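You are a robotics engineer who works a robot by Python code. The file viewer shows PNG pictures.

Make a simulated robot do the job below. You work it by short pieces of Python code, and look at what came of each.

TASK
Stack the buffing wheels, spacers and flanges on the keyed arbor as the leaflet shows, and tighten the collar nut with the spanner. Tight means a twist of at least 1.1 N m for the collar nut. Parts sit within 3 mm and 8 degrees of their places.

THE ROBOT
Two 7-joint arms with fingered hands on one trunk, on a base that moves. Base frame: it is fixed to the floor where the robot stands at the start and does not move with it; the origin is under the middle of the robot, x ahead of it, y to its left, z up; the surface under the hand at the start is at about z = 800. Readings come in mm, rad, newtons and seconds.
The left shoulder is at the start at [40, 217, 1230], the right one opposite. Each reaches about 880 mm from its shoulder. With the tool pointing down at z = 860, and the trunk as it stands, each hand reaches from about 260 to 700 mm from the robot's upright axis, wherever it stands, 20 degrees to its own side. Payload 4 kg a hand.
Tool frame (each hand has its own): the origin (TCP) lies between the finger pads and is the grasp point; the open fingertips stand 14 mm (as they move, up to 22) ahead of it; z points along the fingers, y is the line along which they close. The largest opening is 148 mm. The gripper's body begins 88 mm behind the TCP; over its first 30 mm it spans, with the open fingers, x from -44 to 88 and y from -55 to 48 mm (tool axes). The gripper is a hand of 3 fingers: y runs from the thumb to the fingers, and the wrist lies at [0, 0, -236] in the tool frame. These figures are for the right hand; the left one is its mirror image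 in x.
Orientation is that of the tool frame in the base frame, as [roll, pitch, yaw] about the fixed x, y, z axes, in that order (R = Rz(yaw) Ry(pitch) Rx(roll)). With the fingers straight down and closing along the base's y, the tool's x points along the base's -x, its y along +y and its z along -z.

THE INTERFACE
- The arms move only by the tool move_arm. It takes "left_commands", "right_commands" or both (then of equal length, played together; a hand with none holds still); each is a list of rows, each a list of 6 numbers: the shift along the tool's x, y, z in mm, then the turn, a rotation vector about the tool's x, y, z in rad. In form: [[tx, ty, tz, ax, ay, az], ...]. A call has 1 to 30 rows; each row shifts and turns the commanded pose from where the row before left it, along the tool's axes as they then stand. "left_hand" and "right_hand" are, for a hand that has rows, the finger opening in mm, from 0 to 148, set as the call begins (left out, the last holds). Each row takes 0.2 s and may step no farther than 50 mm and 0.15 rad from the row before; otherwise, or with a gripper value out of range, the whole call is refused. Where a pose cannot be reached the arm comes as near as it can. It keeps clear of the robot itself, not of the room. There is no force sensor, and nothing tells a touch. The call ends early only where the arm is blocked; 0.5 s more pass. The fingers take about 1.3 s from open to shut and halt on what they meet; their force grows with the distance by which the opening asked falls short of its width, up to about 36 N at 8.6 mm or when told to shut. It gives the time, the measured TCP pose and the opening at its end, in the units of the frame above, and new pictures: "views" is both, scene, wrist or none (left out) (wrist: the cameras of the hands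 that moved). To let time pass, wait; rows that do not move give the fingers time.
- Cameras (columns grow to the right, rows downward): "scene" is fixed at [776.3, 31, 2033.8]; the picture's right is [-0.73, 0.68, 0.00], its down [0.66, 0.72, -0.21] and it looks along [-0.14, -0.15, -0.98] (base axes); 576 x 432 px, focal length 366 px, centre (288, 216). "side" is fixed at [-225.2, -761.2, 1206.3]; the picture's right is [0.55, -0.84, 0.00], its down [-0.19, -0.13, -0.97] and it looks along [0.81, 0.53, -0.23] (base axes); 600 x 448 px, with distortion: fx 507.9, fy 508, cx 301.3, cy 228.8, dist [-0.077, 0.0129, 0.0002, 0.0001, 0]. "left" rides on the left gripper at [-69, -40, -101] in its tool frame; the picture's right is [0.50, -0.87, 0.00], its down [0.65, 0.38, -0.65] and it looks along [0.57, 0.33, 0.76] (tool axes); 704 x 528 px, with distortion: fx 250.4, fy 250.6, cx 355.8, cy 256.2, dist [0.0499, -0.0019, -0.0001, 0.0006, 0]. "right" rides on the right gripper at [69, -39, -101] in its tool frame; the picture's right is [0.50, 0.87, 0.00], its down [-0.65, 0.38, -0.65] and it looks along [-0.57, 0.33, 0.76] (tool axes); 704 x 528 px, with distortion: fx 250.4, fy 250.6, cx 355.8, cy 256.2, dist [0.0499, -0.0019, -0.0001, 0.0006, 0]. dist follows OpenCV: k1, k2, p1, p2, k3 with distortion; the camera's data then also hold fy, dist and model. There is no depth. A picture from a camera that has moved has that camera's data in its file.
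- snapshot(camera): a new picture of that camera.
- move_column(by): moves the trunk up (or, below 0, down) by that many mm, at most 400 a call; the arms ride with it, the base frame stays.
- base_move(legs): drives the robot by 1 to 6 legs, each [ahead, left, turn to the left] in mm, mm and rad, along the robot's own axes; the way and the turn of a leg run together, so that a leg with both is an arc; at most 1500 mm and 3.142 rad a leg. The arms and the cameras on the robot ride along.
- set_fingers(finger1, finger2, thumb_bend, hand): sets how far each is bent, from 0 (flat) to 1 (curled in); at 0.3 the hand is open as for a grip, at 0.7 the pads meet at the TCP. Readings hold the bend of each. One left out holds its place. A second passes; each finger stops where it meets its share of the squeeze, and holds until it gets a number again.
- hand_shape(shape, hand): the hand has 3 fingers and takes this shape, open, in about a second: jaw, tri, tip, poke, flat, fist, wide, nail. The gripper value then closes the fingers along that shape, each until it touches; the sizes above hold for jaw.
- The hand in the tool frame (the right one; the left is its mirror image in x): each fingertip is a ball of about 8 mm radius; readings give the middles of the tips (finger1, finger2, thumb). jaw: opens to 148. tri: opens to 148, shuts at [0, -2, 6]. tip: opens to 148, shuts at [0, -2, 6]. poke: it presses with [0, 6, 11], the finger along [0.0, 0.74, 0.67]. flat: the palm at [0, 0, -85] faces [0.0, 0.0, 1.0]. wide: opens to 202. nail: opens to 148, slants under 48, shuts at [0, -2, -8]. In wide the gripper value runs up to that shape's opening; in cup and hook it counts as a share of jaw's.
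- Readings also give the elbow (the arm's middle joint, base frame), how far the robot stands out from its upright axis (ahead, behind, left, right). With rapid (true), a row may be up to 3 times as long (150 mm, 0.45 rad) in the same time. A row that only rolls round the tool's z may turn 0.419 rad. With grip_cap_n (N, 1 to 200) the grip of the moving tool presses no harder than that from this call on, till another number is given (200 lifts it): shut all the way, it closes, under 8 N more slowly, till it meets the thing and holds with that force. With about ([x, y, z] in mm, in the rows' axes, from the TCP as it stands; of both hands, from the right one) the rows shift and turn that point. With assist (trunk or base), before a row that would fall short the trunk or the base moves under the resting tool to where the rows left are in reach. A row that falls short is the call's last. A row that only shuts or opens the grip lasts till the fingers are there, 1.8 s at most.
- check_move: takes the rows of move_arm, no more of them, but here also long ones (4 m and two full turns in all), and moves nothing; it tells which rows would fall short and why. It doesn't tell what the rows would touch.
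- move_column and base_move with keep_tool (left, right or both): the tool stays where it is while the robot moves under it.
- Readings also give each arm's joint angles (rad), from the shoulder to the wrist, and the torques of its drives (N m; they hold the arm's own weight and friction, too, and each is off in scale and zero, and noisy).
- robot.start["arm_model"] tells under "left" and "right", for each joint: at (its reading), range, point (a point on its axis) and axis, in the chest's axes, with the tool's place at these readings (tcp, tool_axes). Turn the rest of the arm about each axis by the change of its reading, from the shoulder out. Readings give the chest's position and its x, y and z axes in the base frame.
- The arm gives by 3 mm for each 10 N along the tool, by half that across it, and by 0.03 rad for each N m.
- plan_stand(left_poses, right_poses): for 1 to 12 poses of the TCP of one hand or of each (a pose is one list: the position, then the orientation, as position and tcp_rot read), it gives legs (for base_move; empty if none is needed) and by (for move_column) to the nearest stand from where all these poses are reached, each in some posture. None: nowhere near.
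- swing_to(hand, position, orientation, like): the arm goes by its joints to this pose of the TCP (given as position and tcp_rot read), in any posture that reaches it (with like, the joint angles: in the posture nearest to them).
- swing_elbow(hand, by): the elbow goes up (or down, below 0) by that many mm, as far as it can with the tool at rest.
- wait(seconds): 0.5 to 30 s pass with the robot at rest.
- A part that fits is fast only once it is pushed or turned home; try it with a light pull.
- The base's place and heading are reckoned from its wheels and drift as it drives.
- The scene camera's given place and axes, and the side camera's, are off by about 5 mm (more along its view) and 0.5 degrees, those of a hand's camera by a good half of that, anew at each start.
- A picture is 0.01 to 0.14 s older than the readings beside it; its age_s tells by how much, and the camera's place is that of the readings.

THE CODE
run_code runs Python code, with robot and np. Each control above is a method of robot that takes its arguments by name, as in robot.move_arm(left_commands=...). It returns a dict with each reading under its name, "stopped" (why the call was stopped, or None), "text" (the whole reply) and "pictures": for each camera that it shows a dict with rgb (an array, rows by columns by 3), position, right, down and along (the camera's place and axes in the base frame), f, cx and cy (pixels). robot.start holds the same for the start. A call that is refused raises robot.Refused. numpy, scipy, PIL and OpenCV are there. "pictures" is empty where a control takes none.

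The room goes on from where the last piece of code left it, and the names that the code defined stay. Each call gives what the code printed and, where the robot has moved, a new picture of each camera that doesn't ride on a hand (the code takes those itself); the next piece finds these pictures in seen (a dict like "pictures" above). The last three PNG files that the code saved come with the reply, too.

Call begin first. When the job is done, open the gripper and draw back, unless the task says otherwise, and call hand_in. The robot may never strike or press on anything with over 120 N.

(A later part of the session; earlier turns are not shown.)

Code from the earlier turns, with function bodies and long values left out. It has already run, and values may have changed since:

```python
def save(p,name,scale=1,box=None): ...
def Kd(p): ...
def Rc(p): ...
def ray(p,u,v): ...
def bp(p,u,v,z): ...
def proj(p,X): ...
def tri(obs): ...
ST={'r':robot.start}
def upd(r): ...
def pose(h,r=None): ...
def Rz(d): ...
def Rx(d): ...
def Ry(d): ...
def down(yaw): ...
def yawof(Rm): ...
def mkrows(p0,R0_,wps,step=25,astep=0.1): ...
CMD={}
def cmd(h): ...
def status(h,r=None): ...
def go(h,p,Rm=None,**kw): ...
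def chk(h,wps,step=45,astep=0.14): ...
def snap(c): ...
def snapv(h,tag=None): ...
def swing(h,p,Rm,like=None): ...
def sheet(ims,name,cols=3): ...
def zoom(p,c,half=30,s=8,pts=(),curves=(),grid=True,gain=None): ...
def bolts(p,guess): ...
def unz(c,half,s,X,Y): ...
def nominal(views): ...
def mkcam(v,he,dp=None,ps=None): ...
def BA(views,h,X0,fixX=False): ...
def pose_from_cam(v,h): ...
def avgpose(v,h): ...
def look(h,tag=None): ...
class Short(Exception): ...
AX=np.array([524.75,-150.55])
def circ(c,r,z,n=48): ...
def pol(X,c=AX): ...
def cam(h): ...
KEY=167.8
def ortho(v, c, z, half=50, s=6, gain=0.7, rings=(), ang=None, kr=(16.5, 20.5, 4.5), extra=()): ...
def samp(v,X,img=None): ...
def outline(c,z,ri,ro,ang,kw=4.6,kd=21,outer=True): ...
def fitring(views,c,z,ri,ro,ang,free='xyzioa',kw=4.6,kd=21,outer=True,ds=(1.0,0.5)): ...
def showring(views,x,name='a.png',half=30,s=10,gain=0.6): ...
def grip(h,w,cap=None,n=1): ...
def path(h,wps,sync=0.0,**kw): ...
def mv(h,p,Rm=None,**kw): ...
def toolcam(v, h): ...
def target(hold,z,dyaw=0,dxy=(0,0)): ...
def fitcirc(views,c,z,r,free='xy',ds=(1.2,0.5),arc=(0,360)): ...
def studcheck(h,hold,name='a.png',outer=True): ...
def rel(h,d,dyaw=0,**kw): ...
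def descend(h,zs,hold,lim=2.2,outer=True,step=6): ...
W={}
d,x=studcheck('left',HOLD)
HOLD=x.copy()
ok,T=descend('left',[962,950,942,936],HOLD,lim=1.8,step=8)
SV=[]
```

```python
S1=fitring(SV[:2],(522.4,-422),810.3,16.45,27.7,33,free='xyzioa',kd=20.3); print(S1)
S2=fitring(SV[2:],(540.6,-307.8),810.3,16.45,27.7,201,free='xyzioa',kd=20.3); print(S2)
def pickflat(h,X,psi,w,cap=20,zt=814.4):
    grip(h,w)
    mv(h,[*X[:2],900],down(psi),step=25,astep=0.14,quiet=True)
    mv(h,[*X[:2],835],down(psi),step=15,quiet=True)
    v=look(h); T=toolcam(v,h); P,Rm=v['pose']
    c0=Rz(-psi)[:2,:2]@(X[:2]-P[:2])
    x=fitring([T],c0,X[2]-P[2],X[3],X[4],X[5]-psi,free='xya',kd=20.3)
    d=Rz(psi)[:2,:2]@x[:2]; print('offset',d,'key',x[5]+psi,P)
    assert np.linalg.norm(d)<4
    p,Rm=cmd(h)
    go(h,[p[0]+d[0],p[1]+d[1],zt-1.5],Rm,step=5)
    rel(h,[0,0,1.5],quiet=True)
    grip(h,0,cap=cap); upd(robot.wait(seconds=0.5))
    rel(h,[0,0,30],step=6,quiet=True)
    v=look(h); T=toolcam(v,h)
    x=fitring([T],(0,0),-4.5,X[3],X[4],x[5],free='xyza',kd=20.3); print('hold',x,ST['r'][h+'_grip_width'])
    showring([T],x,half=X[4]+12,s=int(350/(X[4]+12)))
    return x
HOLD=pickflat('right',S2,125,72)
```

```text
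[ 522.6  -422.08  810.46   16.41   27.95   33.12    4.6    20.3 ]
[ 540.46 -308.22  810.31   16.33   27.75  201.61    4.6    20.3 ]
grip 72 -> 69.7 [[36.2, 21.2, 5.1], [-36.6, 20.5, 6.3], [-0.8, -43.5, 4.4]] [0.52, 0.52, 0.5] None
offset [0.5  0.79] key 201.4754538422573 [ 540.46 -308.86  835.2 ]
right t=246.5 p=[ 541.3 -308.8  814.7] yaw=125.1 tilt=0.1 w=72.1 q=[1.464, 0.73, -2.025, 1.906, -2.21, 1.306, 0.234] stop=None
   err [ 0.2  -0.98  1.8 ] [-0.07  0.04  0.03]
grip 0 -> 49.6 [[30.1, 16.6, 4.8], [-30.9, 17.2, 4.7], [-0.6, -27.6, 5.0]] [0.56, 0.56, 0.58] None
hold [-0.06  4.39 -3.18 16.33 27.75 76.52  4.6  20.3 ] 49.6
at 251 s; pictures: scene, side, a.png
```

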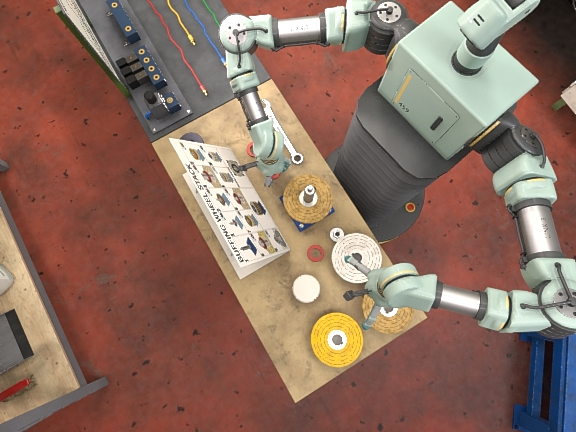

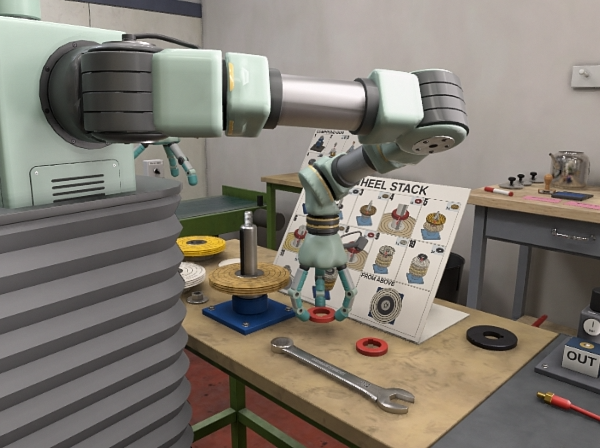

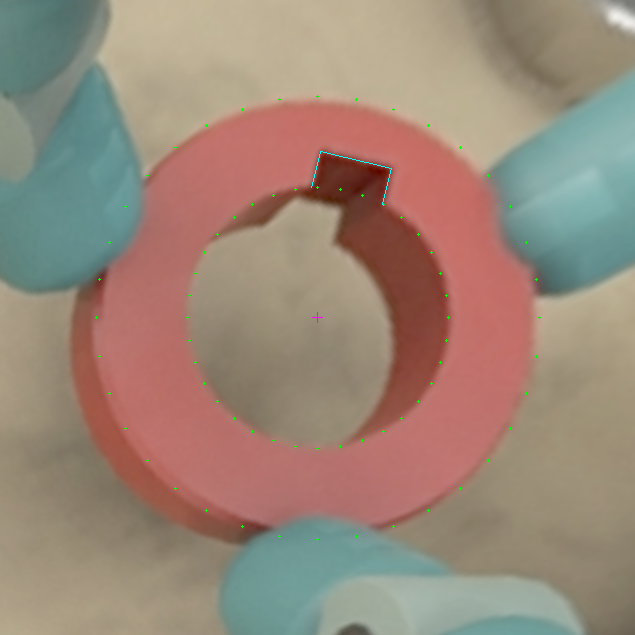

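```python
def refit(h,hold,free='xyza'):
    v=look(h); T=toolcam(v,h)
    x=fitring([T],hold[:2],hold[2],hold[3],hold[4],hold[5],free=free,kw=hold[6],kd=hold[7]); print('hold',x,ST['r'][h+'_grip_width']); return x
def align(h,hold,via=None):
    p,Rm=cmd(h)
    mv(h,[p[0],p[1],1055] if via is None else via,Rm,step=20,quiet=True)
    mv(h,*target(hold,1055),step=20,quiet=True)
    hold=refit(h,hold)
    mv(h,*target(hold,1035),step=10,quiet=True)
    go(h,*target(hold,1013.8-hold[2]+(1.5 if hold[2]>0 else 0)),step=6,quiet=True)
    for i in range(3):
        d,x=studcheck(h,hold)
        ky=(KEY-(x[5]+yawof(pose(h)[1]))+180)%360-180
        if np.linalg.norm(d)<0.55 and abs(ky)<0.8: break
        assert np.linalg.norm(d)<4 and abs(ky)<5
        rel(h,[0.9*d[0],0.9*d[1],0],0.8*ky,quiet=True)
    return x
HOLD=align('right',HOLD,via=[535,-320,1055])
```

```text
hold [ 0.55  4.98 -4.   16.33 27.75 77.29  4.6  20.3 ] 49.6
pose [ 528.96 -151.28 1017.91] 90.5 hold [ 0.58  5.15 -4.   76.56] stud [ 1.04  4.43 -4.11] move by [0.71 0.47] keyway 167.1
pose [ 529.49 -151.59 1017.73] 91.1 hold [ 0.61  5.15 -4.   76.7 ] stud [ 1.53  5.71 -3.93] move by [-0.58  0.9 ] keyway 167.8
pose [ 528.97 -149.8  1018.81] 91.1 hold [ 0.63  5.21 -4.   77.6 ] stud [-0.1   4.8  -5.01] move by [ 0.42 -0.72] keyway 168.7
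at 263 s; pictures: scene, side, a.png
```

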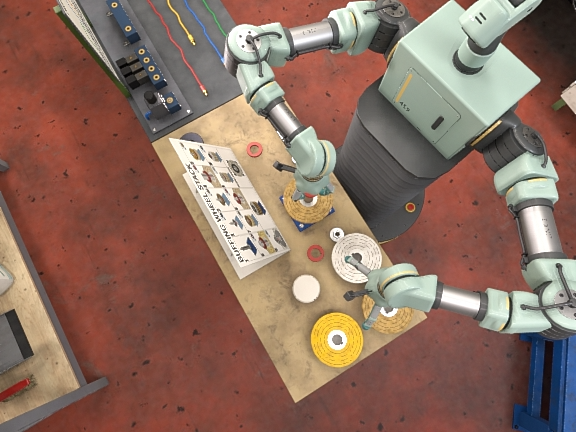

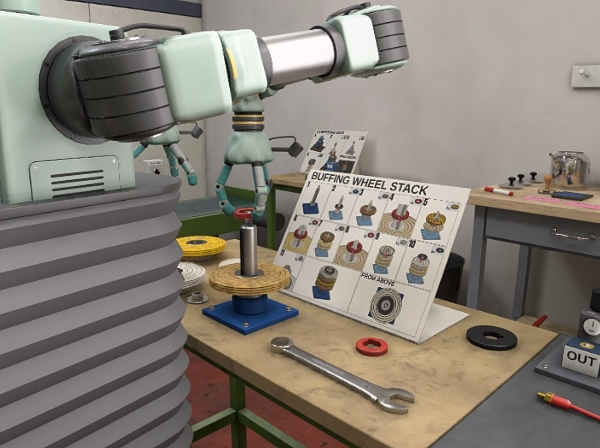

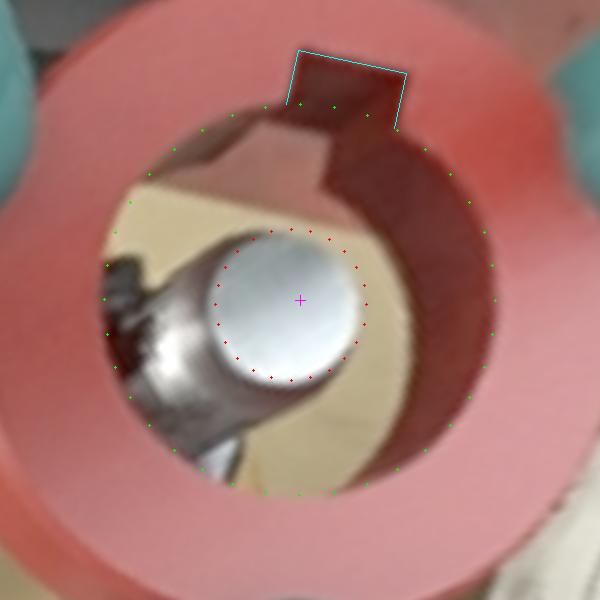

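```python
ok,T=descend('right',[1006,1003,1000,997,994,991,988,984,978],HOLD)
showring([T],HOLD,half=45,s=8)
```

```text
1006 err [ 0.58  0.05 -0.18] shift [-0.06 -0.02] -0.6 tq [18.67, 0.51, 5.74, -0.87] 49.5
1003 err [0.6  1.33 0.67] shift [-0.33 -0.07] -1.1 tq [19.03, 1.21, 5.52, 0.0] 49.5
1000 err [ 0.46 -0.44  0.77] shift [-0.29 -0.05] -1.1 tq [18.71, 0.12, 5.83, -0.86] 49.5
997 err [ 0.09 -0.8   0.6 ] shift [-0.04 -0.01] 0.2 tq [18.51, 0.03, 5.72, -0.29] 49.5
994 err [0.25 0.29 0.93] shift [0.26 0.41] 0.3 tq [18.95, 0.31, 5.94, -0.67] 49.5
991 err [ 0.07 -0.37 -0.04] shift [-0.14  0.04] -0.5 tq [18.81, 0.45, 6.07, -0.83] 48.8
988 err [-0.33  0.62  0.52] shift [-0.31 -0.08] -1.0 tq [18.98, 0.87, 5.65, -0.9] 48.5
984 err [-0.25  0.27  0.23] shift [0.68 0.23] 1.6 tq [18.83, 1.16, 5.56, -0.6] 48.4
978 err [-0.29  0.09  0.3 ] shift [0.25 0.08] 1.7 tq [18.88, 0.61, 5.85, 0.1] 48.4
at 270 s; pictures: scene, side, a.png
```

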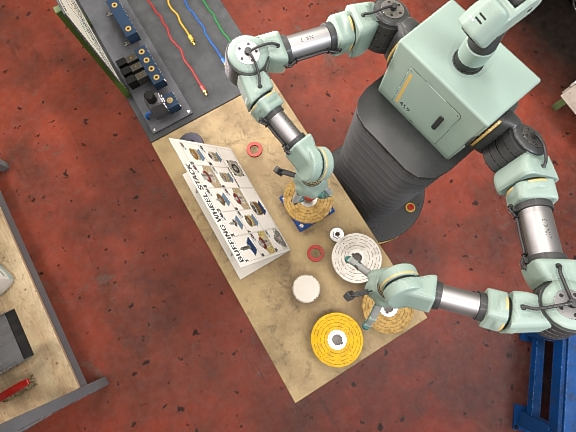

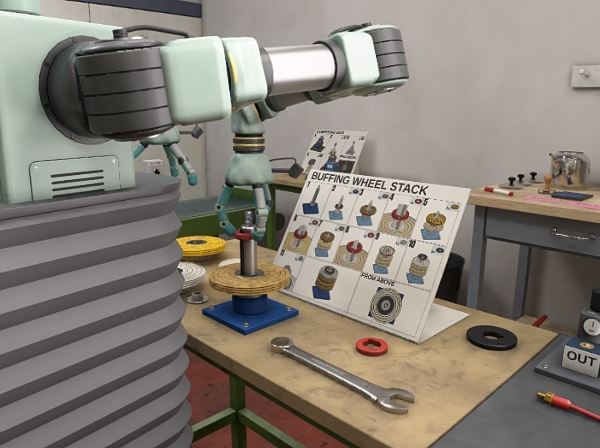

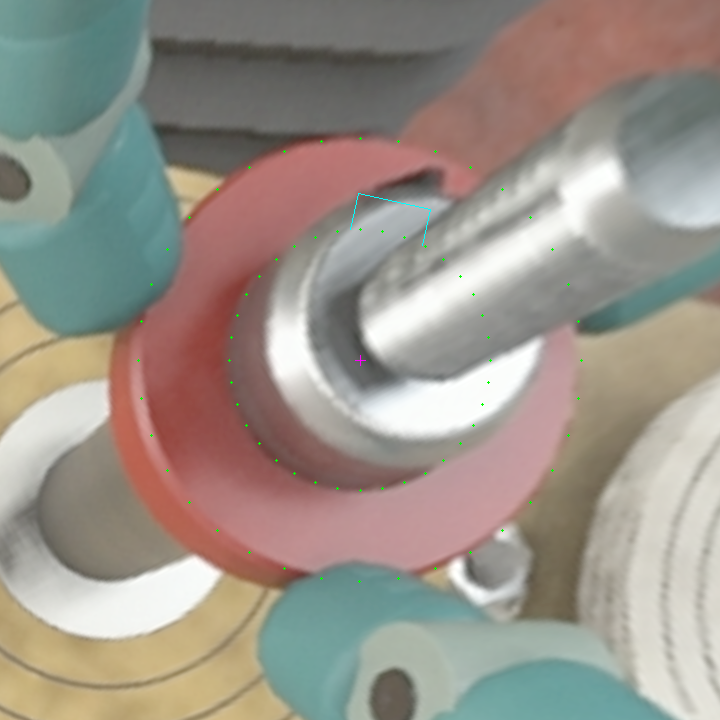

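```python
ok,T=descend('right',[965,950,940,935],HOLD,step=8)
if ok:
    grip('right',80); upd(robot.wait(seconds=0.7))
    v=cam('right'); save(v,'a.png',1.5)
    print(fitcirc([v],AX,900,27.75,free='z',arc=(200,400)))
    rel('right',[0,0,125],step=20,quiet=True)
    mv('right',[500,-440,1020],down(60),step=35,quiet=True)
```

```text
965 err [ 0.05  0.1  -0.52] shift [0.21 0.15] 2.8 tq [18.69, 0.7, 5.53, -0.12] 48.4
950 err [0.51 0.28 1.78] shift [0.39 0.39] -11.2 tq [18.46, 0.26, 5.81, -0.32] 48.5
940 err [-0.95 -0.17  1.15] shift [0.45 0.16] 8.6 tq [18.58, 0.81, 6.05, -0.16] 48.7
935 err [-1.11  0.05  1.58] shift [0.38 0.24] 9.0 tq [18.66, 1.21, 5.79, 0.14] 48.6
grip 80 -> 79.0 [[41.5, 23.3, 6.4], [-40.6, 24.2, 5.8], [-0.7, -47.6, 6.2]] [0.49, 0.49, 0.49] None
[ 524.75 -150.55  897.9    27.75]
at 280 s; pictures: scene, side, a.png
```

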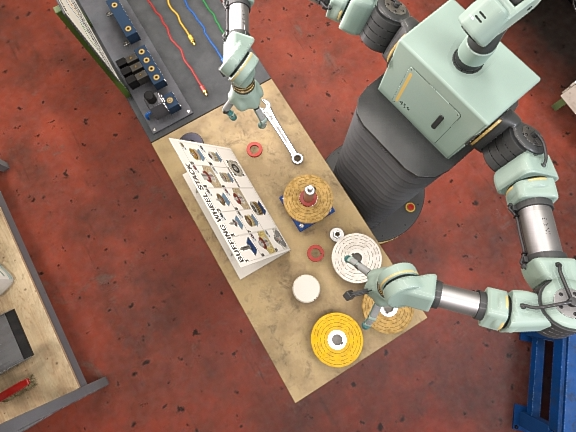

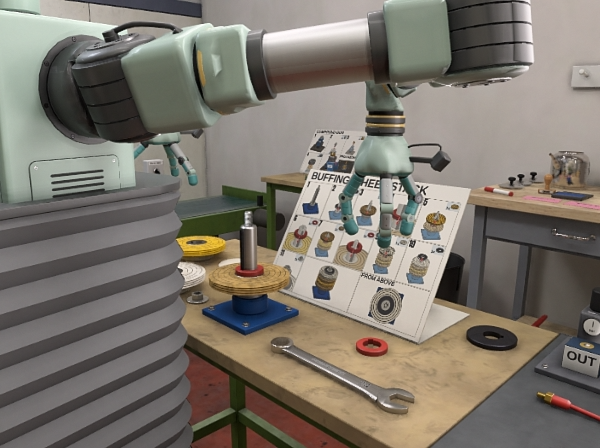

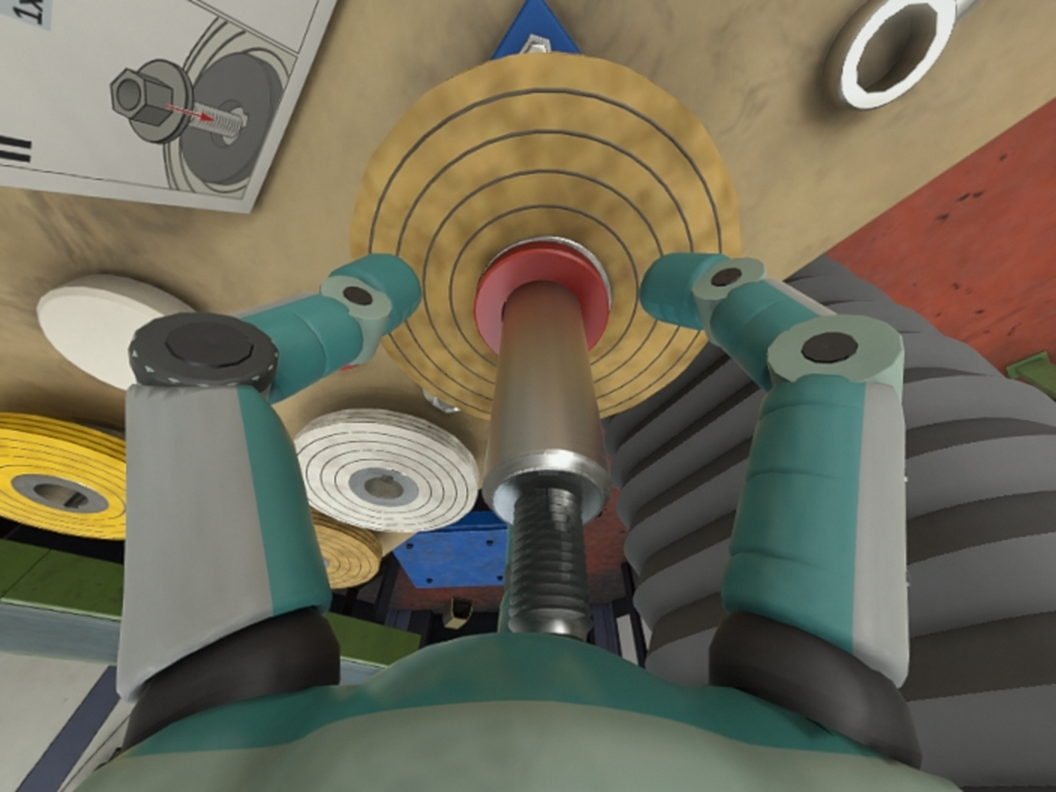

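```python
def pickwheel(X,psi,z0=960):
    h='left'
    mv(h,[*X[:2],z0],down(psi),step=30,astep=0.14,quiet=True)
    mv(h,[*X[:2],880],down(psi),step=15,quiet=True)
    v=look(h); T=toolcam(v,h); P,Rm=v['pose']
    x=fitring([T],Rz(-psi)[:2,:2]@(X[:2]-P[:2]),844.6-P[2],16.1,29.2,X[5]-psi,free='xya',kd=20.3)
    d=Rz(psi)[:2,:2]@x[:2]; print('offset',d,'key',x[5]+psi,P,ST['r']['left_grip_width'])
    assert np.linalg.norm(d)<5 and ST['r']['left_grip_width']>176
    p,Rm=cmd(h); go(h,[p[0]+d[0],p[1]+d[1],836.5],Rm,step=10)
    grip(h,0,cap=25); upd(robot.wait(seconds=0.5))
    rel(h,[0,0,35],step=6)
    v=look(h); T=toolcam(v,h)
    x=fitring([T],(0,0),7.7,16.1,29.2,x[5],free='xyza',kd=20.3); print('hold',x,ST['r']['left_grip_width'])
    print(fitcirc([T],x[:2],x[2]-2,79.7,free='xyz'))
    showring([T],x,half=100,s=4,gain=0.9); return x
HOLD=pickwheel(W['yel'],-42)
```

```text
offset [-0.46 -0.03] key 102.4431355654331 [760.46 227.14 879.19] 182.2
left t=286.9 p=[759.6 228.7 837.9] yaw=-42.1 tilt=0.1 w=182.2 q=[1.475, 0.518, -2.032, 0.841, -1.656, 1.342, -2.356] stop=None
   err [-0.28  1.14  1.4 ] [-0.09  0.14 -0.25]
grip 0 -> 152.5 [[-73.5, 43.2, 3.0], [74.2, 42.1, 2.8], [0.1, -85.5, 3.1]] [0.28, 0.28, 0.31] None
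left t=291.1 p=[759.8 227.8 873.1] yaw=-42.1 tilt=0.1 w=152.4 q=[1.552, 0.55, -2.046, 0.92, -1.67, 1.391, -2.337] stop=None
   err [-0.08  0.24  1.6 ] [-0.09  0.14 -0.25]
hold [  0.83  -0.14   6.52  16.1   29.2  144.41   4.6   20.3 ] 152.4
[ 0.6   0.08  4.05 79.7 ]
at 292 s; pictures: scene, side, a.png
```

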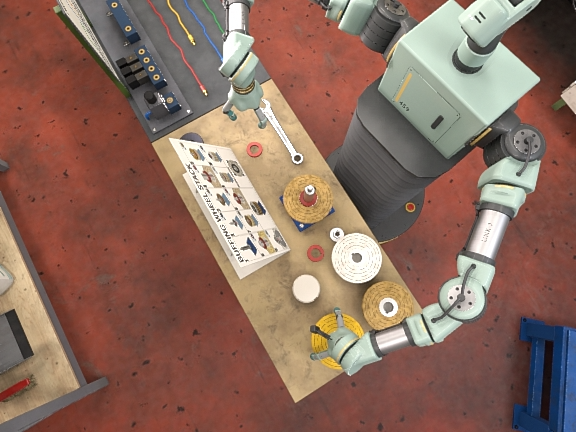

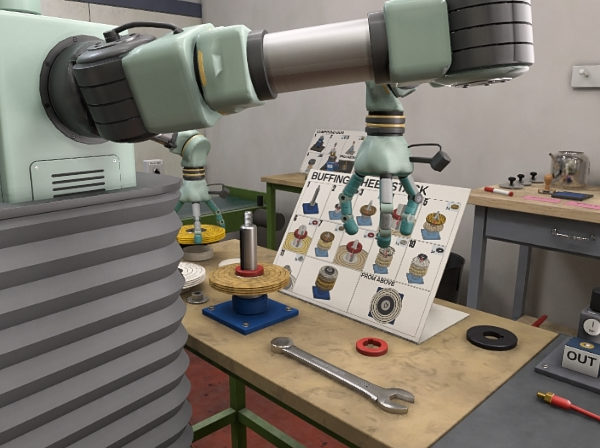

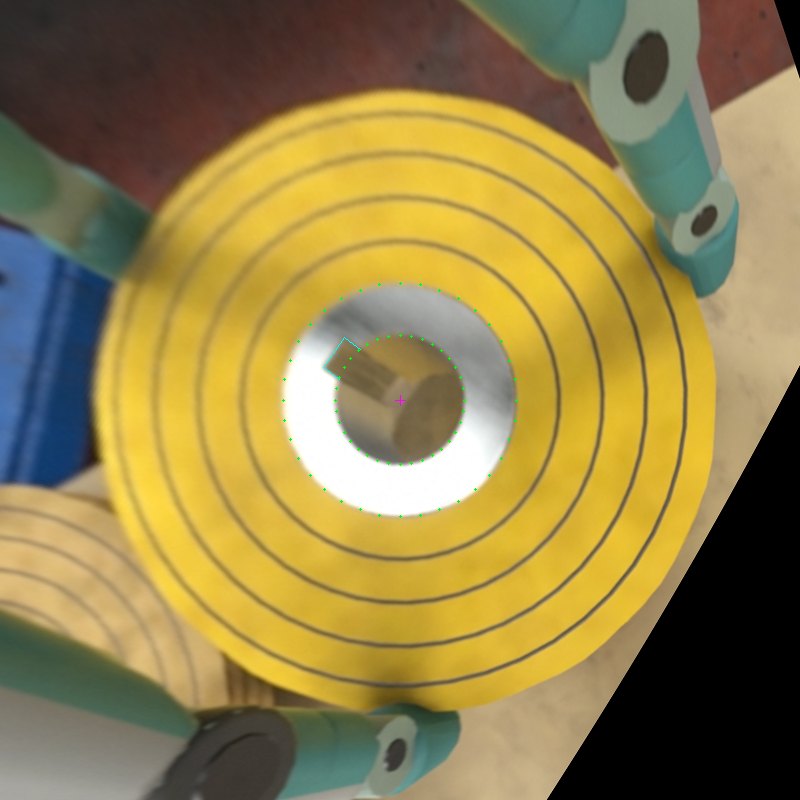

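```python
HOLD=align('left',HOLD,via=[700,190,1055])
e0=(pose('left')[0]-CMD['left'][0])[2]; print('base err',e0)
ok,T=descend('left',[1003,1000,997,994,991,988,984,979,972],HOLD,lim=max(e0,-1)+2.5)
showring([T],HOLD,'b.png',half=90,s=4,gain=0.9)
```

```text
hold [  1.06  -0.28   6.35  16.1   29.2  144.54   4.6   20.3 ] 147.5
pose [ 525.32 -150.17 1008.01] 23.1 hold [  1.24   0.2    6.35 144.33] stud [ 0.06 -1.15  5.79] move by [-0.56 -1.71] keyway 167.5
pose [ 524.82 -152.51 1008.93] 23.6 hold [  1.22   0.22   6.35 144.38] stud [0.96 0.64 4.87] move by [-0.41  0.28] keyway 168.0
base err -0.44605656724002074
1003 err [1.76 1.12 0.19] shift [ 0.11 -0.1 ] 0.4 tq [19.11, 0.79, 6.16, -1.94] 147.2
1000 err [ 0.46  0.35 -0.14] shift [ 0.16 -0.13] 0.4 tq [19.14, 0.92, 7.27, -2.29] 147.5
997 err [ 0.68 -0.17  0.51] shift [-0.05 -0.1 ] 0.6 tq [18.08, 0.46, 6.56, -1.14] 147.7
994 err [ 0.56  0.07 -1.42] shift [-0.07 -0.12] 0.3 tq [18.69, 0.24, 7.0, -1.35] 147.7
991 err [ 0.55  0.   -0.7 ] shift [ 0.08 -0.17] 3.7 tq [17.62, -0.4, 7.29, -0.65] 147.7
988 err [0.8  0.03 0.7 ] shift [ 0.33 -0.05] 2.6 tq [17.42, -1.07, 7.28, -0.99] 147.7
984 err [1.51 0.37 0.24] shift [ 0.38 -0.05] 3.1 tq [18.47, 1.56, 7.69, -2.07] 147.7
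979 err [ 1.39 -0.59  0.78] shift [ 0.52 -0.13] 1.4 tq [17.76, -0.41, 7.37, -0.25] 147.7
972 err [ 0.21 -0.11  0.94] shift [ 0.5  -0.36] 3.0 tq [17.36, -0.56, 7.48, -0.51] 147.6
at 310 s; pictures: scene, side, a.png, b.png
```

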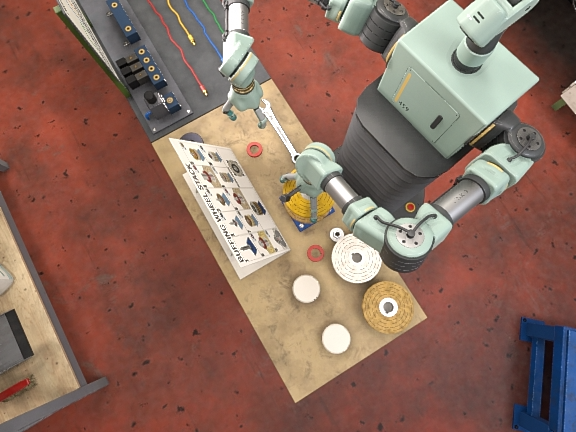

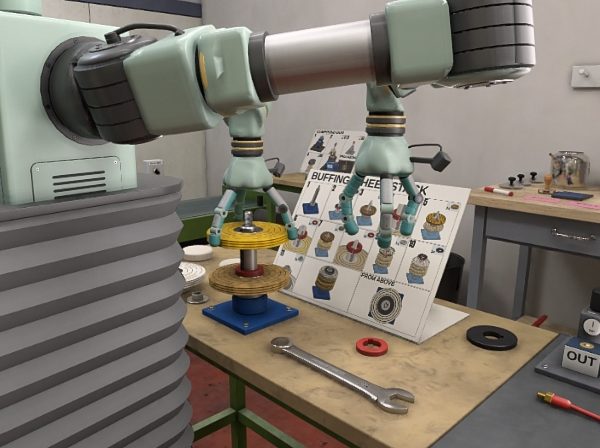

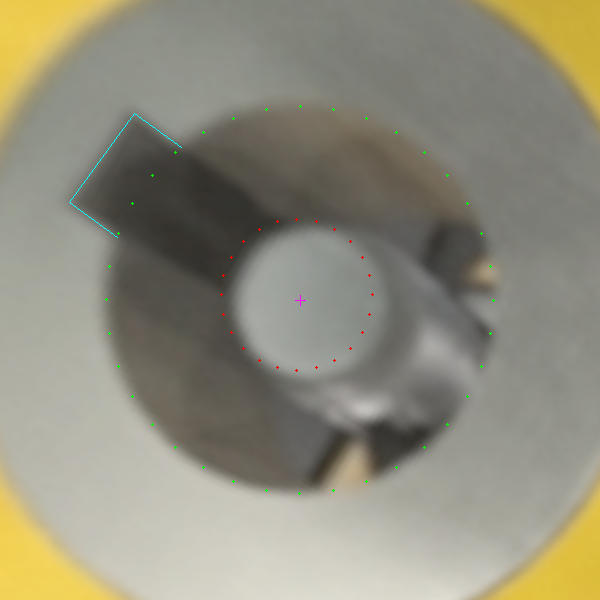

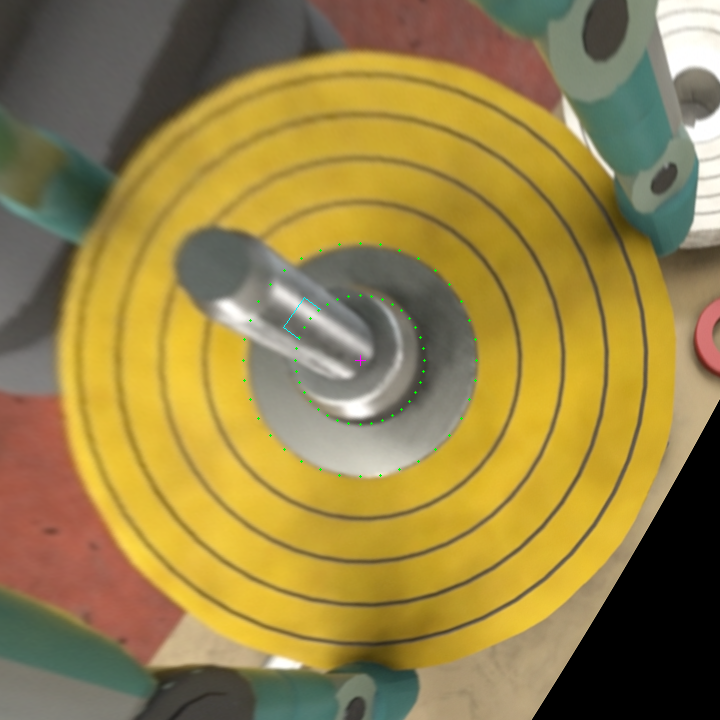

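```python
ok,T=descend('left',[962,950,942,935],HOLD,lim=2.8,step=8)
if ok:
    grip('left',182); upd(robot.wait(seconds=0.7))
    v=cam('left'); save(v,'b.png',1.2)
    c=fitcirc([v],AX,918,79.7,free='xyz'); print(c)
    assert abs(c[2]-918)<3
    rel('left',[0,0,125],step=20,quiet=True)
    mv('left',[600,170,1040],down(0),step=35,quiet=True)
    HOLD=pickflat('right',S1,-10,72)
```

```text
962 err [1.71 0.16 0.7 ] shift [ 0.54 -0.25] 3.1 tq [17.54, -1.13, 7.03, -0.98] 147.6
950 err [0.92 1.   0.08] shift [ 0.57 -0.34] -6.1 tq [17.41, -0.29, 6.83, -0.53] 147.6
942 err [ 0.68  0.25 -0.35] shift [ 0.57 -0.39] -2.2 tq [17.97, -0.48, 6.72, -0.21] 147.6
935 err [ 0.99  0.25 -0.02] shift [ 0.61 -0.37] 4.3 tq [18.67, -1.3, 6.66, -0.07] 147.6
grip 182 -> 183.3 [[-86.5, 48.4, -4.5], [85.9, 49.9, -6.3], [-0.1, -100.0, -6.4]] [0.15, 0.15, 0.1] None
[ 525.4  -151.11  916.51   79.7 ]
grip 72 -> 71.1 [[38.4, 21.8, 6.9], [-38.3, 22.3, 5.6], [0.1, -44.4, 6.1]] [0.51, 0.51, 0.51] None
offset [ 0.55 -0.33] key 32.599751252004346 [ 521.78 -421.36  835.21]
right t=327.3 p=[ 523.3 -423.4  814.7] yaw=-10.3 tilt=0.2 w=71.7 q=[1.37, 1.03, -1.885, 1.888, -2.225, 1.353, 2.251] stop=None
   err [ 0.39 -1.46  1.8 ] [ 0.18 -0.07 -0.31]
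grip 0 -> 49.8 [[29.4, 16.7, 5.2], [-27.9, 16.3, 5.3], [0.3, -30.7, 5.1]] [0.56, 0.57, 0.57] None
hold [-1.14  1.3  -4.03 16.41 27.95 44.16  4.6  20.3 ] 49.8
at 332 s; pictures: scene, side, b.png, a.png
```

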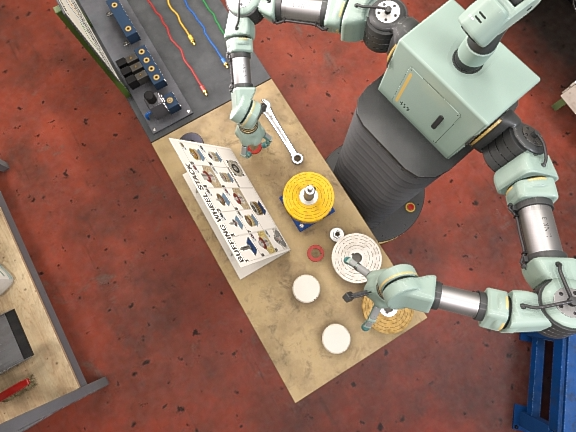

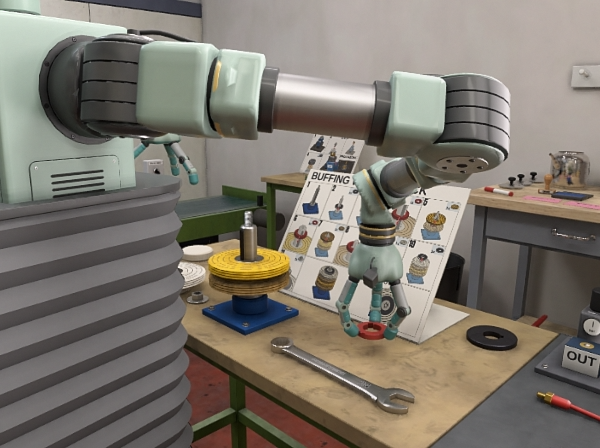

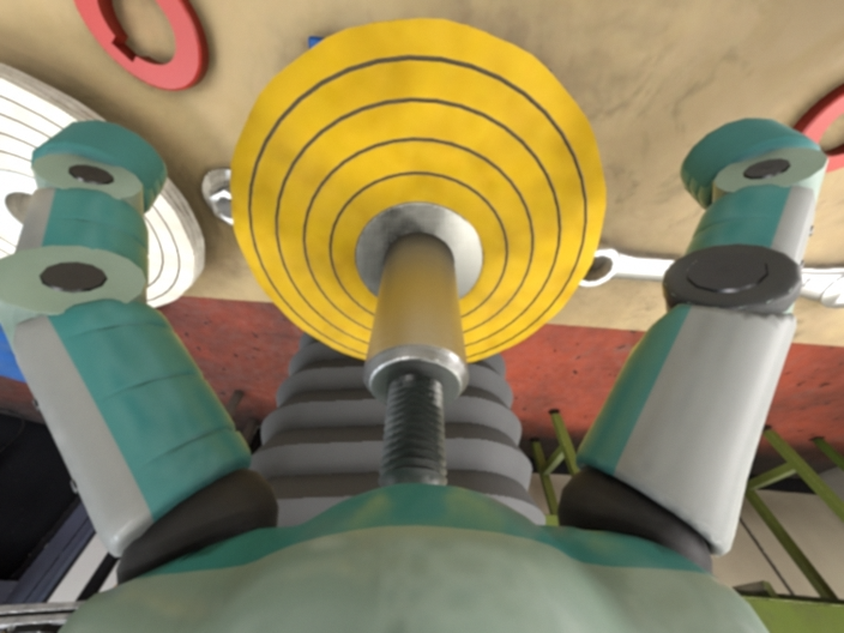

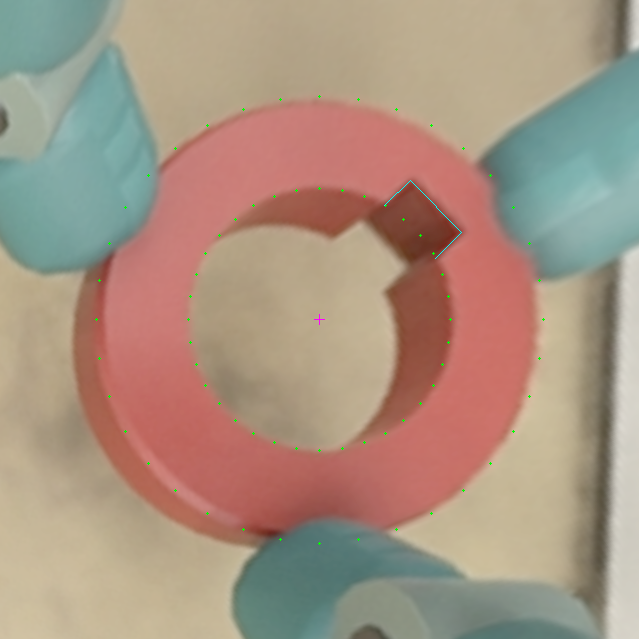

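```python
HOLD=align('right',HOLD)
ok,T=descend('right',[1006,1003,1000,997,994,991,988,984,978],HOLD)
showring([T],HOLD,'b.png',half=45,s=8)
```

```text
hold [-1.13  1.15 -3.91 16.41 27.95 44.61  4.6  20.3 ] 50.1
pose [ 525.13 -148.22 1017.58] 123.1 hold [-1.02  1.1  -3.91 45.01] stud [ 0.    1.99 -3.78] move by [-1.3   0.37] keyway 168.1
pose [ 524.33 -149.19 1017.07] 123.1 hold [-0.58  0.84 -3.91 43.54] stud [-0.66  1.26 -3.27] move by [-0.3  -0.29] keyway 166.7
pose [ 523.98 -149.01 1017.17] 123.6 hold [-0.64  0.94 -3.91 44.15] stud [-0.9   0.88 -3.37] move by [ 0.2  -0.18] keyway 167.7
1006 err [ 0.24  0.28 -1.5 ] shift [ 0. -0.] 0.0 tq [18.5, 0.98, 5.83, -0.49] 50.5
1003 err [ 0.54  0.33 -0.34] shift [-0.34 -0.16] 0.7 tq [18.63, 0.62, 5.64, -0.92] 50.5
1000 err [ 0.98 -1.28  0.44] shift [-0.32 -0.1 ] 1.0 tq [18.39, 1.64, 5.51, -0.23] 50.5
997 err [ 1.55 -0.06  0.05] shift [-0.43 -0.21] 2.6 tq [18.49, 0.65, 5.5, -1.02] 50.5
994 err [ 0.93 -0.79 -0.57] shift [-0.38 -0.14] 1.8 tq [18.37, 0.55, 5.18, -0.01] 50.5
991 err [ 0.97  0.13 -1.1 ] shift [-0.22 -0.12] 1.9 tq [18.56, 0.63, 5.83, -0.24] 50.5
988 err [ 1.51 -0.64 -0.55] shift [-0.29 -0.53] 3.2 tq [18.34, 0.61, 5.62, -0.87] 50.5
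984 err [ 0.79 -0.33 -0.53] shift [-0.24 -0.17] 0.9 tq [18.65, 0.2, 5.75, -0.89] 50.5
978 err [ 0.57 -0.11 -0.13] shift [-0.29 -0.23] 1.3 tq [18.89, 0.65, 5.81, -0.13] 50.5
at 353 s; pictures: scene, side, a.png, b.png
```

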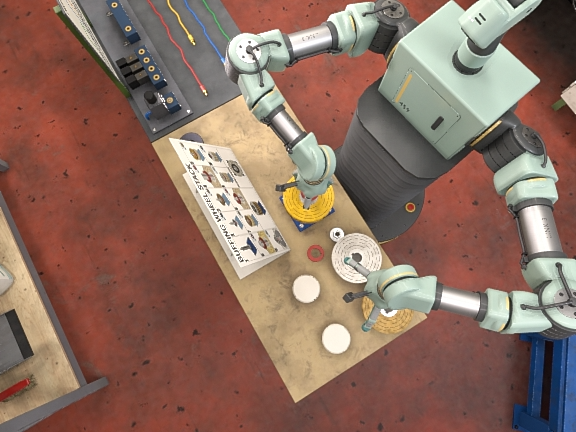

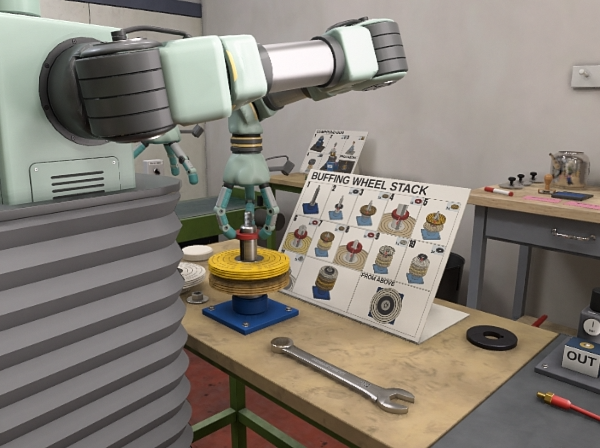

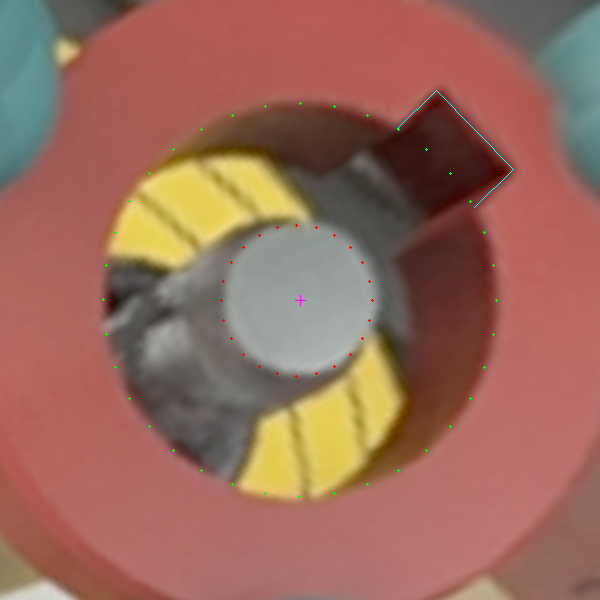

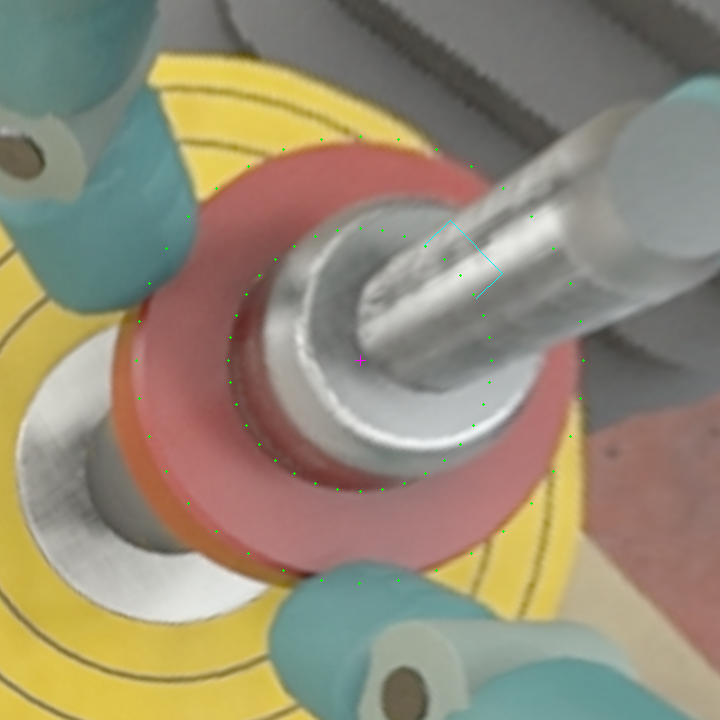

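```python
ok,T=descend('right',[965,950,940,935.5],HOLD,step=8)
if ok:
    grip('right',80); upd(robot.wait(seconds=0.7))
    v=cam('right'); save(v,'b.png',1.2)
    c=fitcirc([v],AX,930,27.9,free='z',arc=(230,430)); print(c)
    rel('right',[0,0,125],step=20,quiet=True)
    mv('right',[500,-440,1020],down(60),step=35,astep=0.14,quiet=True)
    HOLD=pickwheel(W['br2'],-72)
```

```text
965 err [-0.57 -0.11 -0.09] shift [-0.57 -0.35] 3.5 tq [18.43, 0.34, 5.66, 0.62] 50.6
950 err [0.36 0.23 0.02] shift [-0.56 -0.39] 2.6 tq [18.58, 0.34, 5.3, 0.13] 50.6
940 err [ 0.78 -0.03  0.26] shift [-0.45 -0.46] 1.7 tq [18.21, 0.16, 5.47, 0.89] 50.8
935.5 err [0.78 0.15 0.02] shift [-0.55 -0.37] 0.3 tq [18.22, -0.01, 5.51, 0.95] 50.8
grip 80 -> 79.6 [[41.6, 24.5, 6.4], [-41.2, 24.0, 6.1], [-0.4, -48.3, 5.5]] [0.48, 0.49, 0.49] None
[ 524.75 -150.55  930.38   27.9 ]
offset [0.46 1.07] key 27.751474976835624 [574.52 266.77 880.45] 183.4
left t=370.3 p=[576.  267.9 836.5] yaw=-71.9 tilt=0.1 w=183.4 q=[1.611, 1.021, -2.15, 1.812, -2.028, 1.216, -2.293] stop=None
   err [ 1.24 -1.34  0.  ] [-0.02  0.05  0.12]
grip 0 -> 150.6 [[-72.0, 42.3, 4.2], [73.0, 42.4, 3.1], [0.0, -86.8, 4.0]] [0.29, 0.28, 0.24] None
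left t=374.1 p=[574.6 268.4 871.4] yaw=-71.9 tilt=0.2 w=143.9 q=[1.695, 1.051, -2.147, 1.861, -2.012, 1.3, -2.328] stop=None
   err [-0.16 -0.84 -0.1 ] [0.02 0.12 0.06]
hold [ -0.28  -1.45   7.22  16.1   29.2  100.07   4.6   20.3 ] 143.9
[-0.37 -1.09  4.86 79.7 ]
at 375 s; pictures: scene, side, b.png, a.png
```

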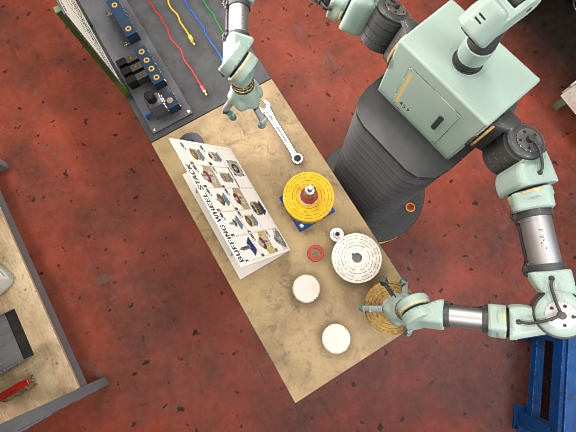

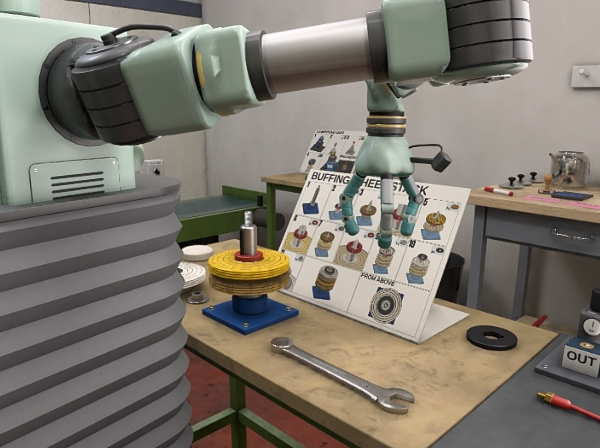

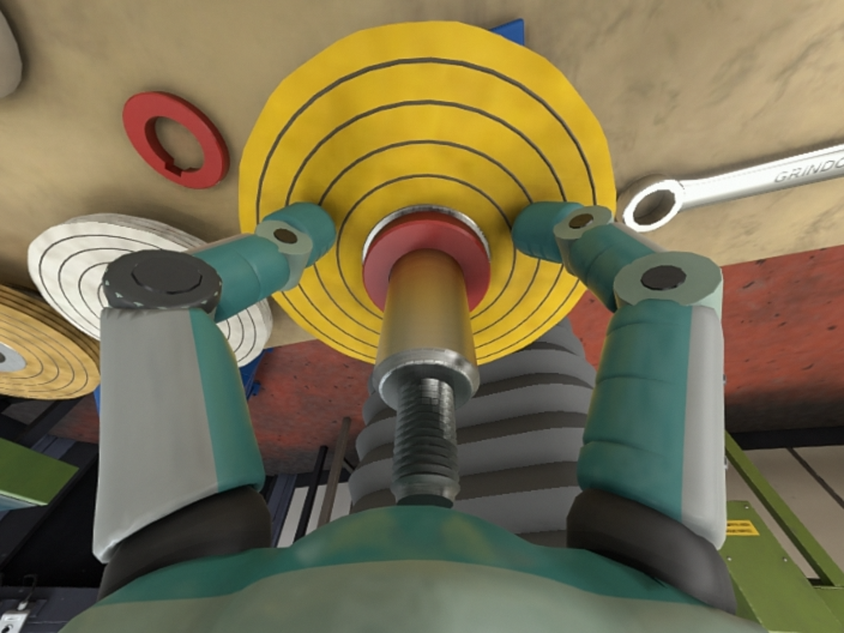

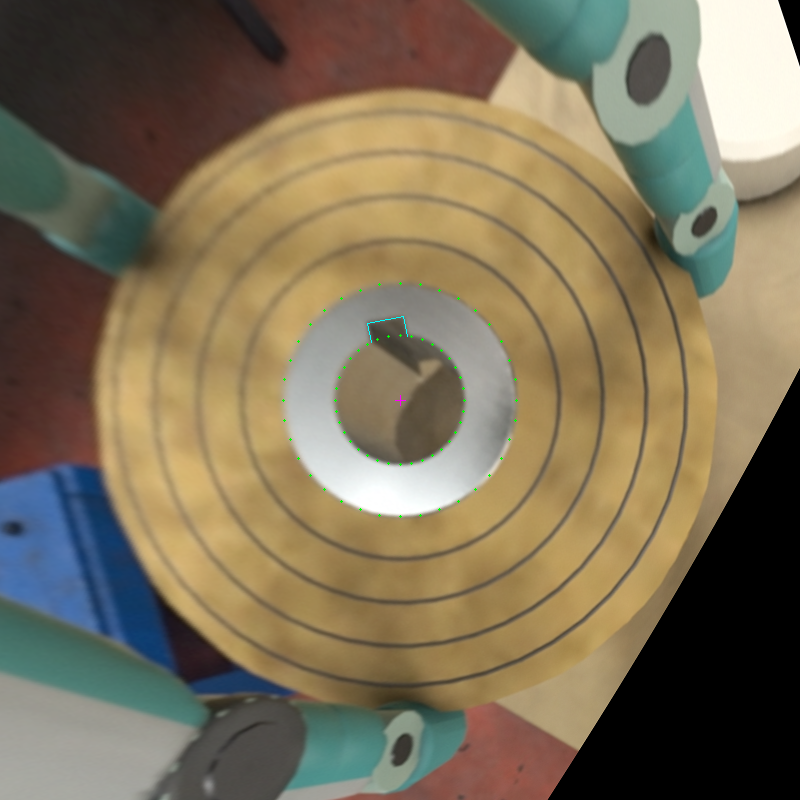

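```python
HOLD=align('left',HOLD)
ok,T=descend('left',[1003,1000,997,994,991,988,984,979,972],HOLD,lim=2.2)
showring([T],HOLD,'b.png',half=90,s=4,gain=0.9)
```

```text
hold [ -0.05  -1.96   6.55  16.1   29.2  100.52   4.6   20.3 ] 143.4
pose [ 523.91 -150.56 1007.49] 67.5 hold [  0.11  -1.28   6.55 100.4 ] stud [ 0.16 -2.7   6.31] move by [ 1.32 -0.5 ] keyway 167.9
pose [ 524.86 -150.5  1007.35] 66.9 hold [  0.13  -1.27   6.55 100.03] stud [-0.   -1.2   6.45] move by [-0.12 -0.09] keyway 167.0
pose [ 523.89 -150.91 1007.62] 67.4 hold [  0.22  -0.96   6.55 100.32] stud [ 0.74 -1.84  6.18] move by [1.01 0.14] keyway 167.8
1003 err [ 1.03 -1.75 -1.02] shift [-0.04  0.02] -0.1 tq [19.04, 0.67, 7.01, -1.86] 142.9
1000 err [ 1.29 -1.49 -1.23] shift [-0.11 -0.05] -0.1 tq [18.72, 0.75, 6.61, -1.03] 142.9
997 err [ 0.2  -0.99 -1.5 ] shift [-0.05 -0.1 ] -0.0 tq [18.54, 0.8, 6.96, -1.73] 142.9
994 err [ 0.32 -1.03 -0.88] shift [-0.07 -0.09] -0.1 tq [18.63, 0.64, 7.27, -0.74] 142.9
991 err [ 0.79 -1.41 -1.32] shift [-0.03 -0.1 ] 0.0 tq [18.69, 0.56, 7.77, -1.45] 142.9
988 err [ 0.84 -1.14 -1.83] shift [ 0.05 -0.02] -0.1 tq [19.16, 0.04, 7.19, -1.3] 142.9
984 err [ 0.63  0.27 -0.59] shift [-0.36  0.05] 0.7 tq [18.96, 0.95, 6.77, -0.65] 142.2
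979 err [-0.44 -2.01 -0.84] shift [-0.42  0.04] 0.9 tq [19.26, -0.85, 7.61, -1.08] 142.2
972 err [-0.43 -1.02 -1.93] shift [-0.27  0.02] 0.8 tq [18.2, 0.72, 7.28, -0.96] 142.2
at 397 s; pictures: scene, side, a.png, b.png
```

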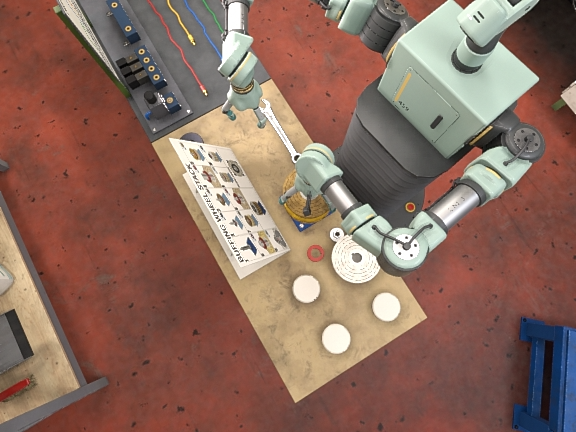

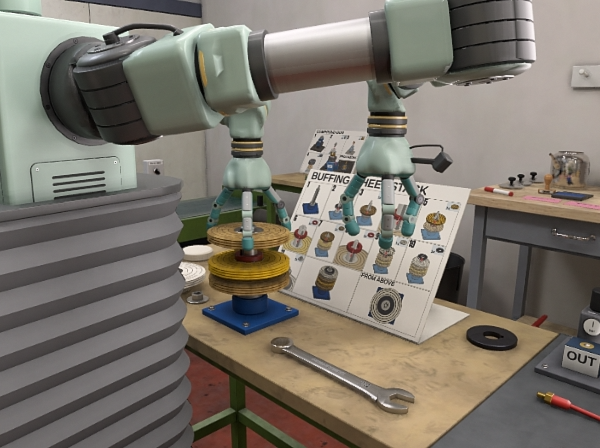

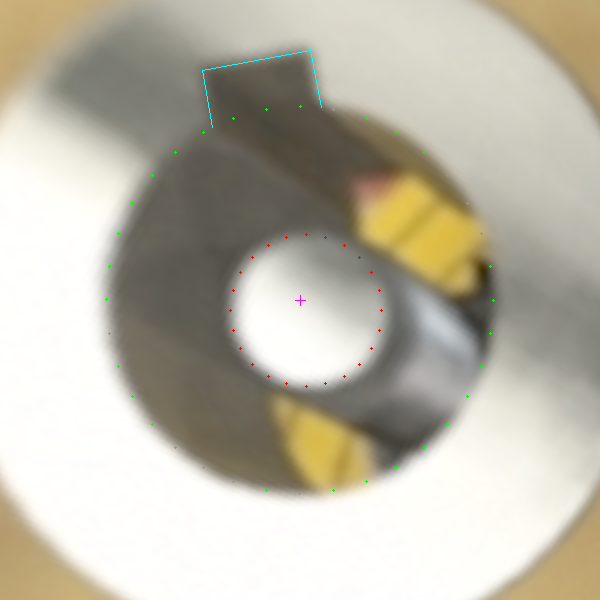

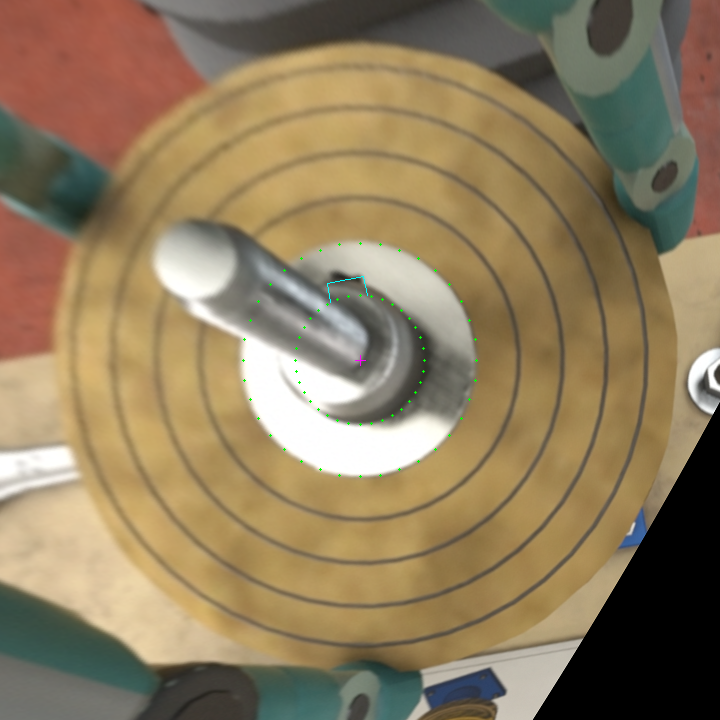

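```python
ok,T=descend('left',[962,952,945],HOLD,lim=2.8,step=8)
assert ok
grip('left',182); upd(robot.wait(seconds=0.7))
v=cam('left'); c=fitcirc([v],AX,948,79.7,free='xyz'); print(c)
rel('left',[0,0,115],step=20,quiet=True)
mv('left',[600,30,1050],down(60),step=35,quiet=True)
upd(robot.hand_shape(shape='tri',hand='left')); grip('left',80)
NV=[]
for p,y in [([600,15,920],60),([600,15,920],150),([540,20,920],170),([540,20,920],60)]:
    mv('left',p,down(y),step=25,astep=0.14); NV.append(cam('left'))
sheet([ortho(v,c,z,38,5,0.8) for c,z in [((617,-10),810),((520,-6),820)] for v in NV],'a.png',4)
save(NV[1],'b.png',1.5)
```

```text
962 err [ 0.62 -0.51 -1.06] shift [-0.05 -0.  ] 6.2 tq [18.86, -0.5, 6.38, -0.92] 142.2
952 err [ 0.58 -0.1  -0.85] shift [-0.11 -0.05] -2.7 tq [18.55, -0.1, 7.29, -0.61] 142.2
945 err [ 0.46  0.1  -0.38] shift [0.12 0.01] -8.6 tq [18.82, 0.39, 7.08, -0.27] 142.2
grip 182 -> 182.1 [[-85.7, 49.7, -6.0], [85.9, 49.9, -4.4], [0.3, -99.1, -5.4]] [0.15, 0.15, 0.1] None
[ 526.34 -149.94  947.29   79.7 ]
grip 80 -> 73.1 [[-36.1, 21.8, 6.0], [35.8, 20.8, 5.4], [-0.4, -46.9, 5.0]] [0.52, 0.52, 0.49] None
left t=410.0 p=[599.8  17.  919.6] yaw=60.0 tilt=0.2 w=78.9 q=[1.581, 0.499, -1.815, 1.81, -2.098, 1.593, 0.368] stop=None
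   err [-0.2  2.  -0.4] [ 0.1  -0.16  0.02]
left t=413.4 p=[599.4  13.1 919.6] yaw=149.7 tilt=0.2 w=78.9 q=[1.421, 0.51, -1.587, 1.805, -2.3, 1.834, 1.815] stop=None
   err [-0.6 -1.9 -0.4] [ 0.21 -0.05 -0.31]
left t=415.1 p=[540.6  19.9 920.2] yaw=170.1 tilt=0.4 w=78.9 q=[1.347, 0.569, -1.518, 2.044, -2.398, 1.936, 2.288] stop=None
   err [ 0.6 -0.1  0.2] [-0.35  0.18  0.15]
left t=419.0 p=[538.9  20.1 920.2] yaw=60.0 tilt=0.1 w=78.9 q=[1.581, 0.543, -1.824, 2.047, -2.159, 1.609, 0.562] stop=None
   err [-1.1  0.1  0.2] [0.07 0.13 0.02]
at 419 s; pictures: scene, side, a.png, b.png
```

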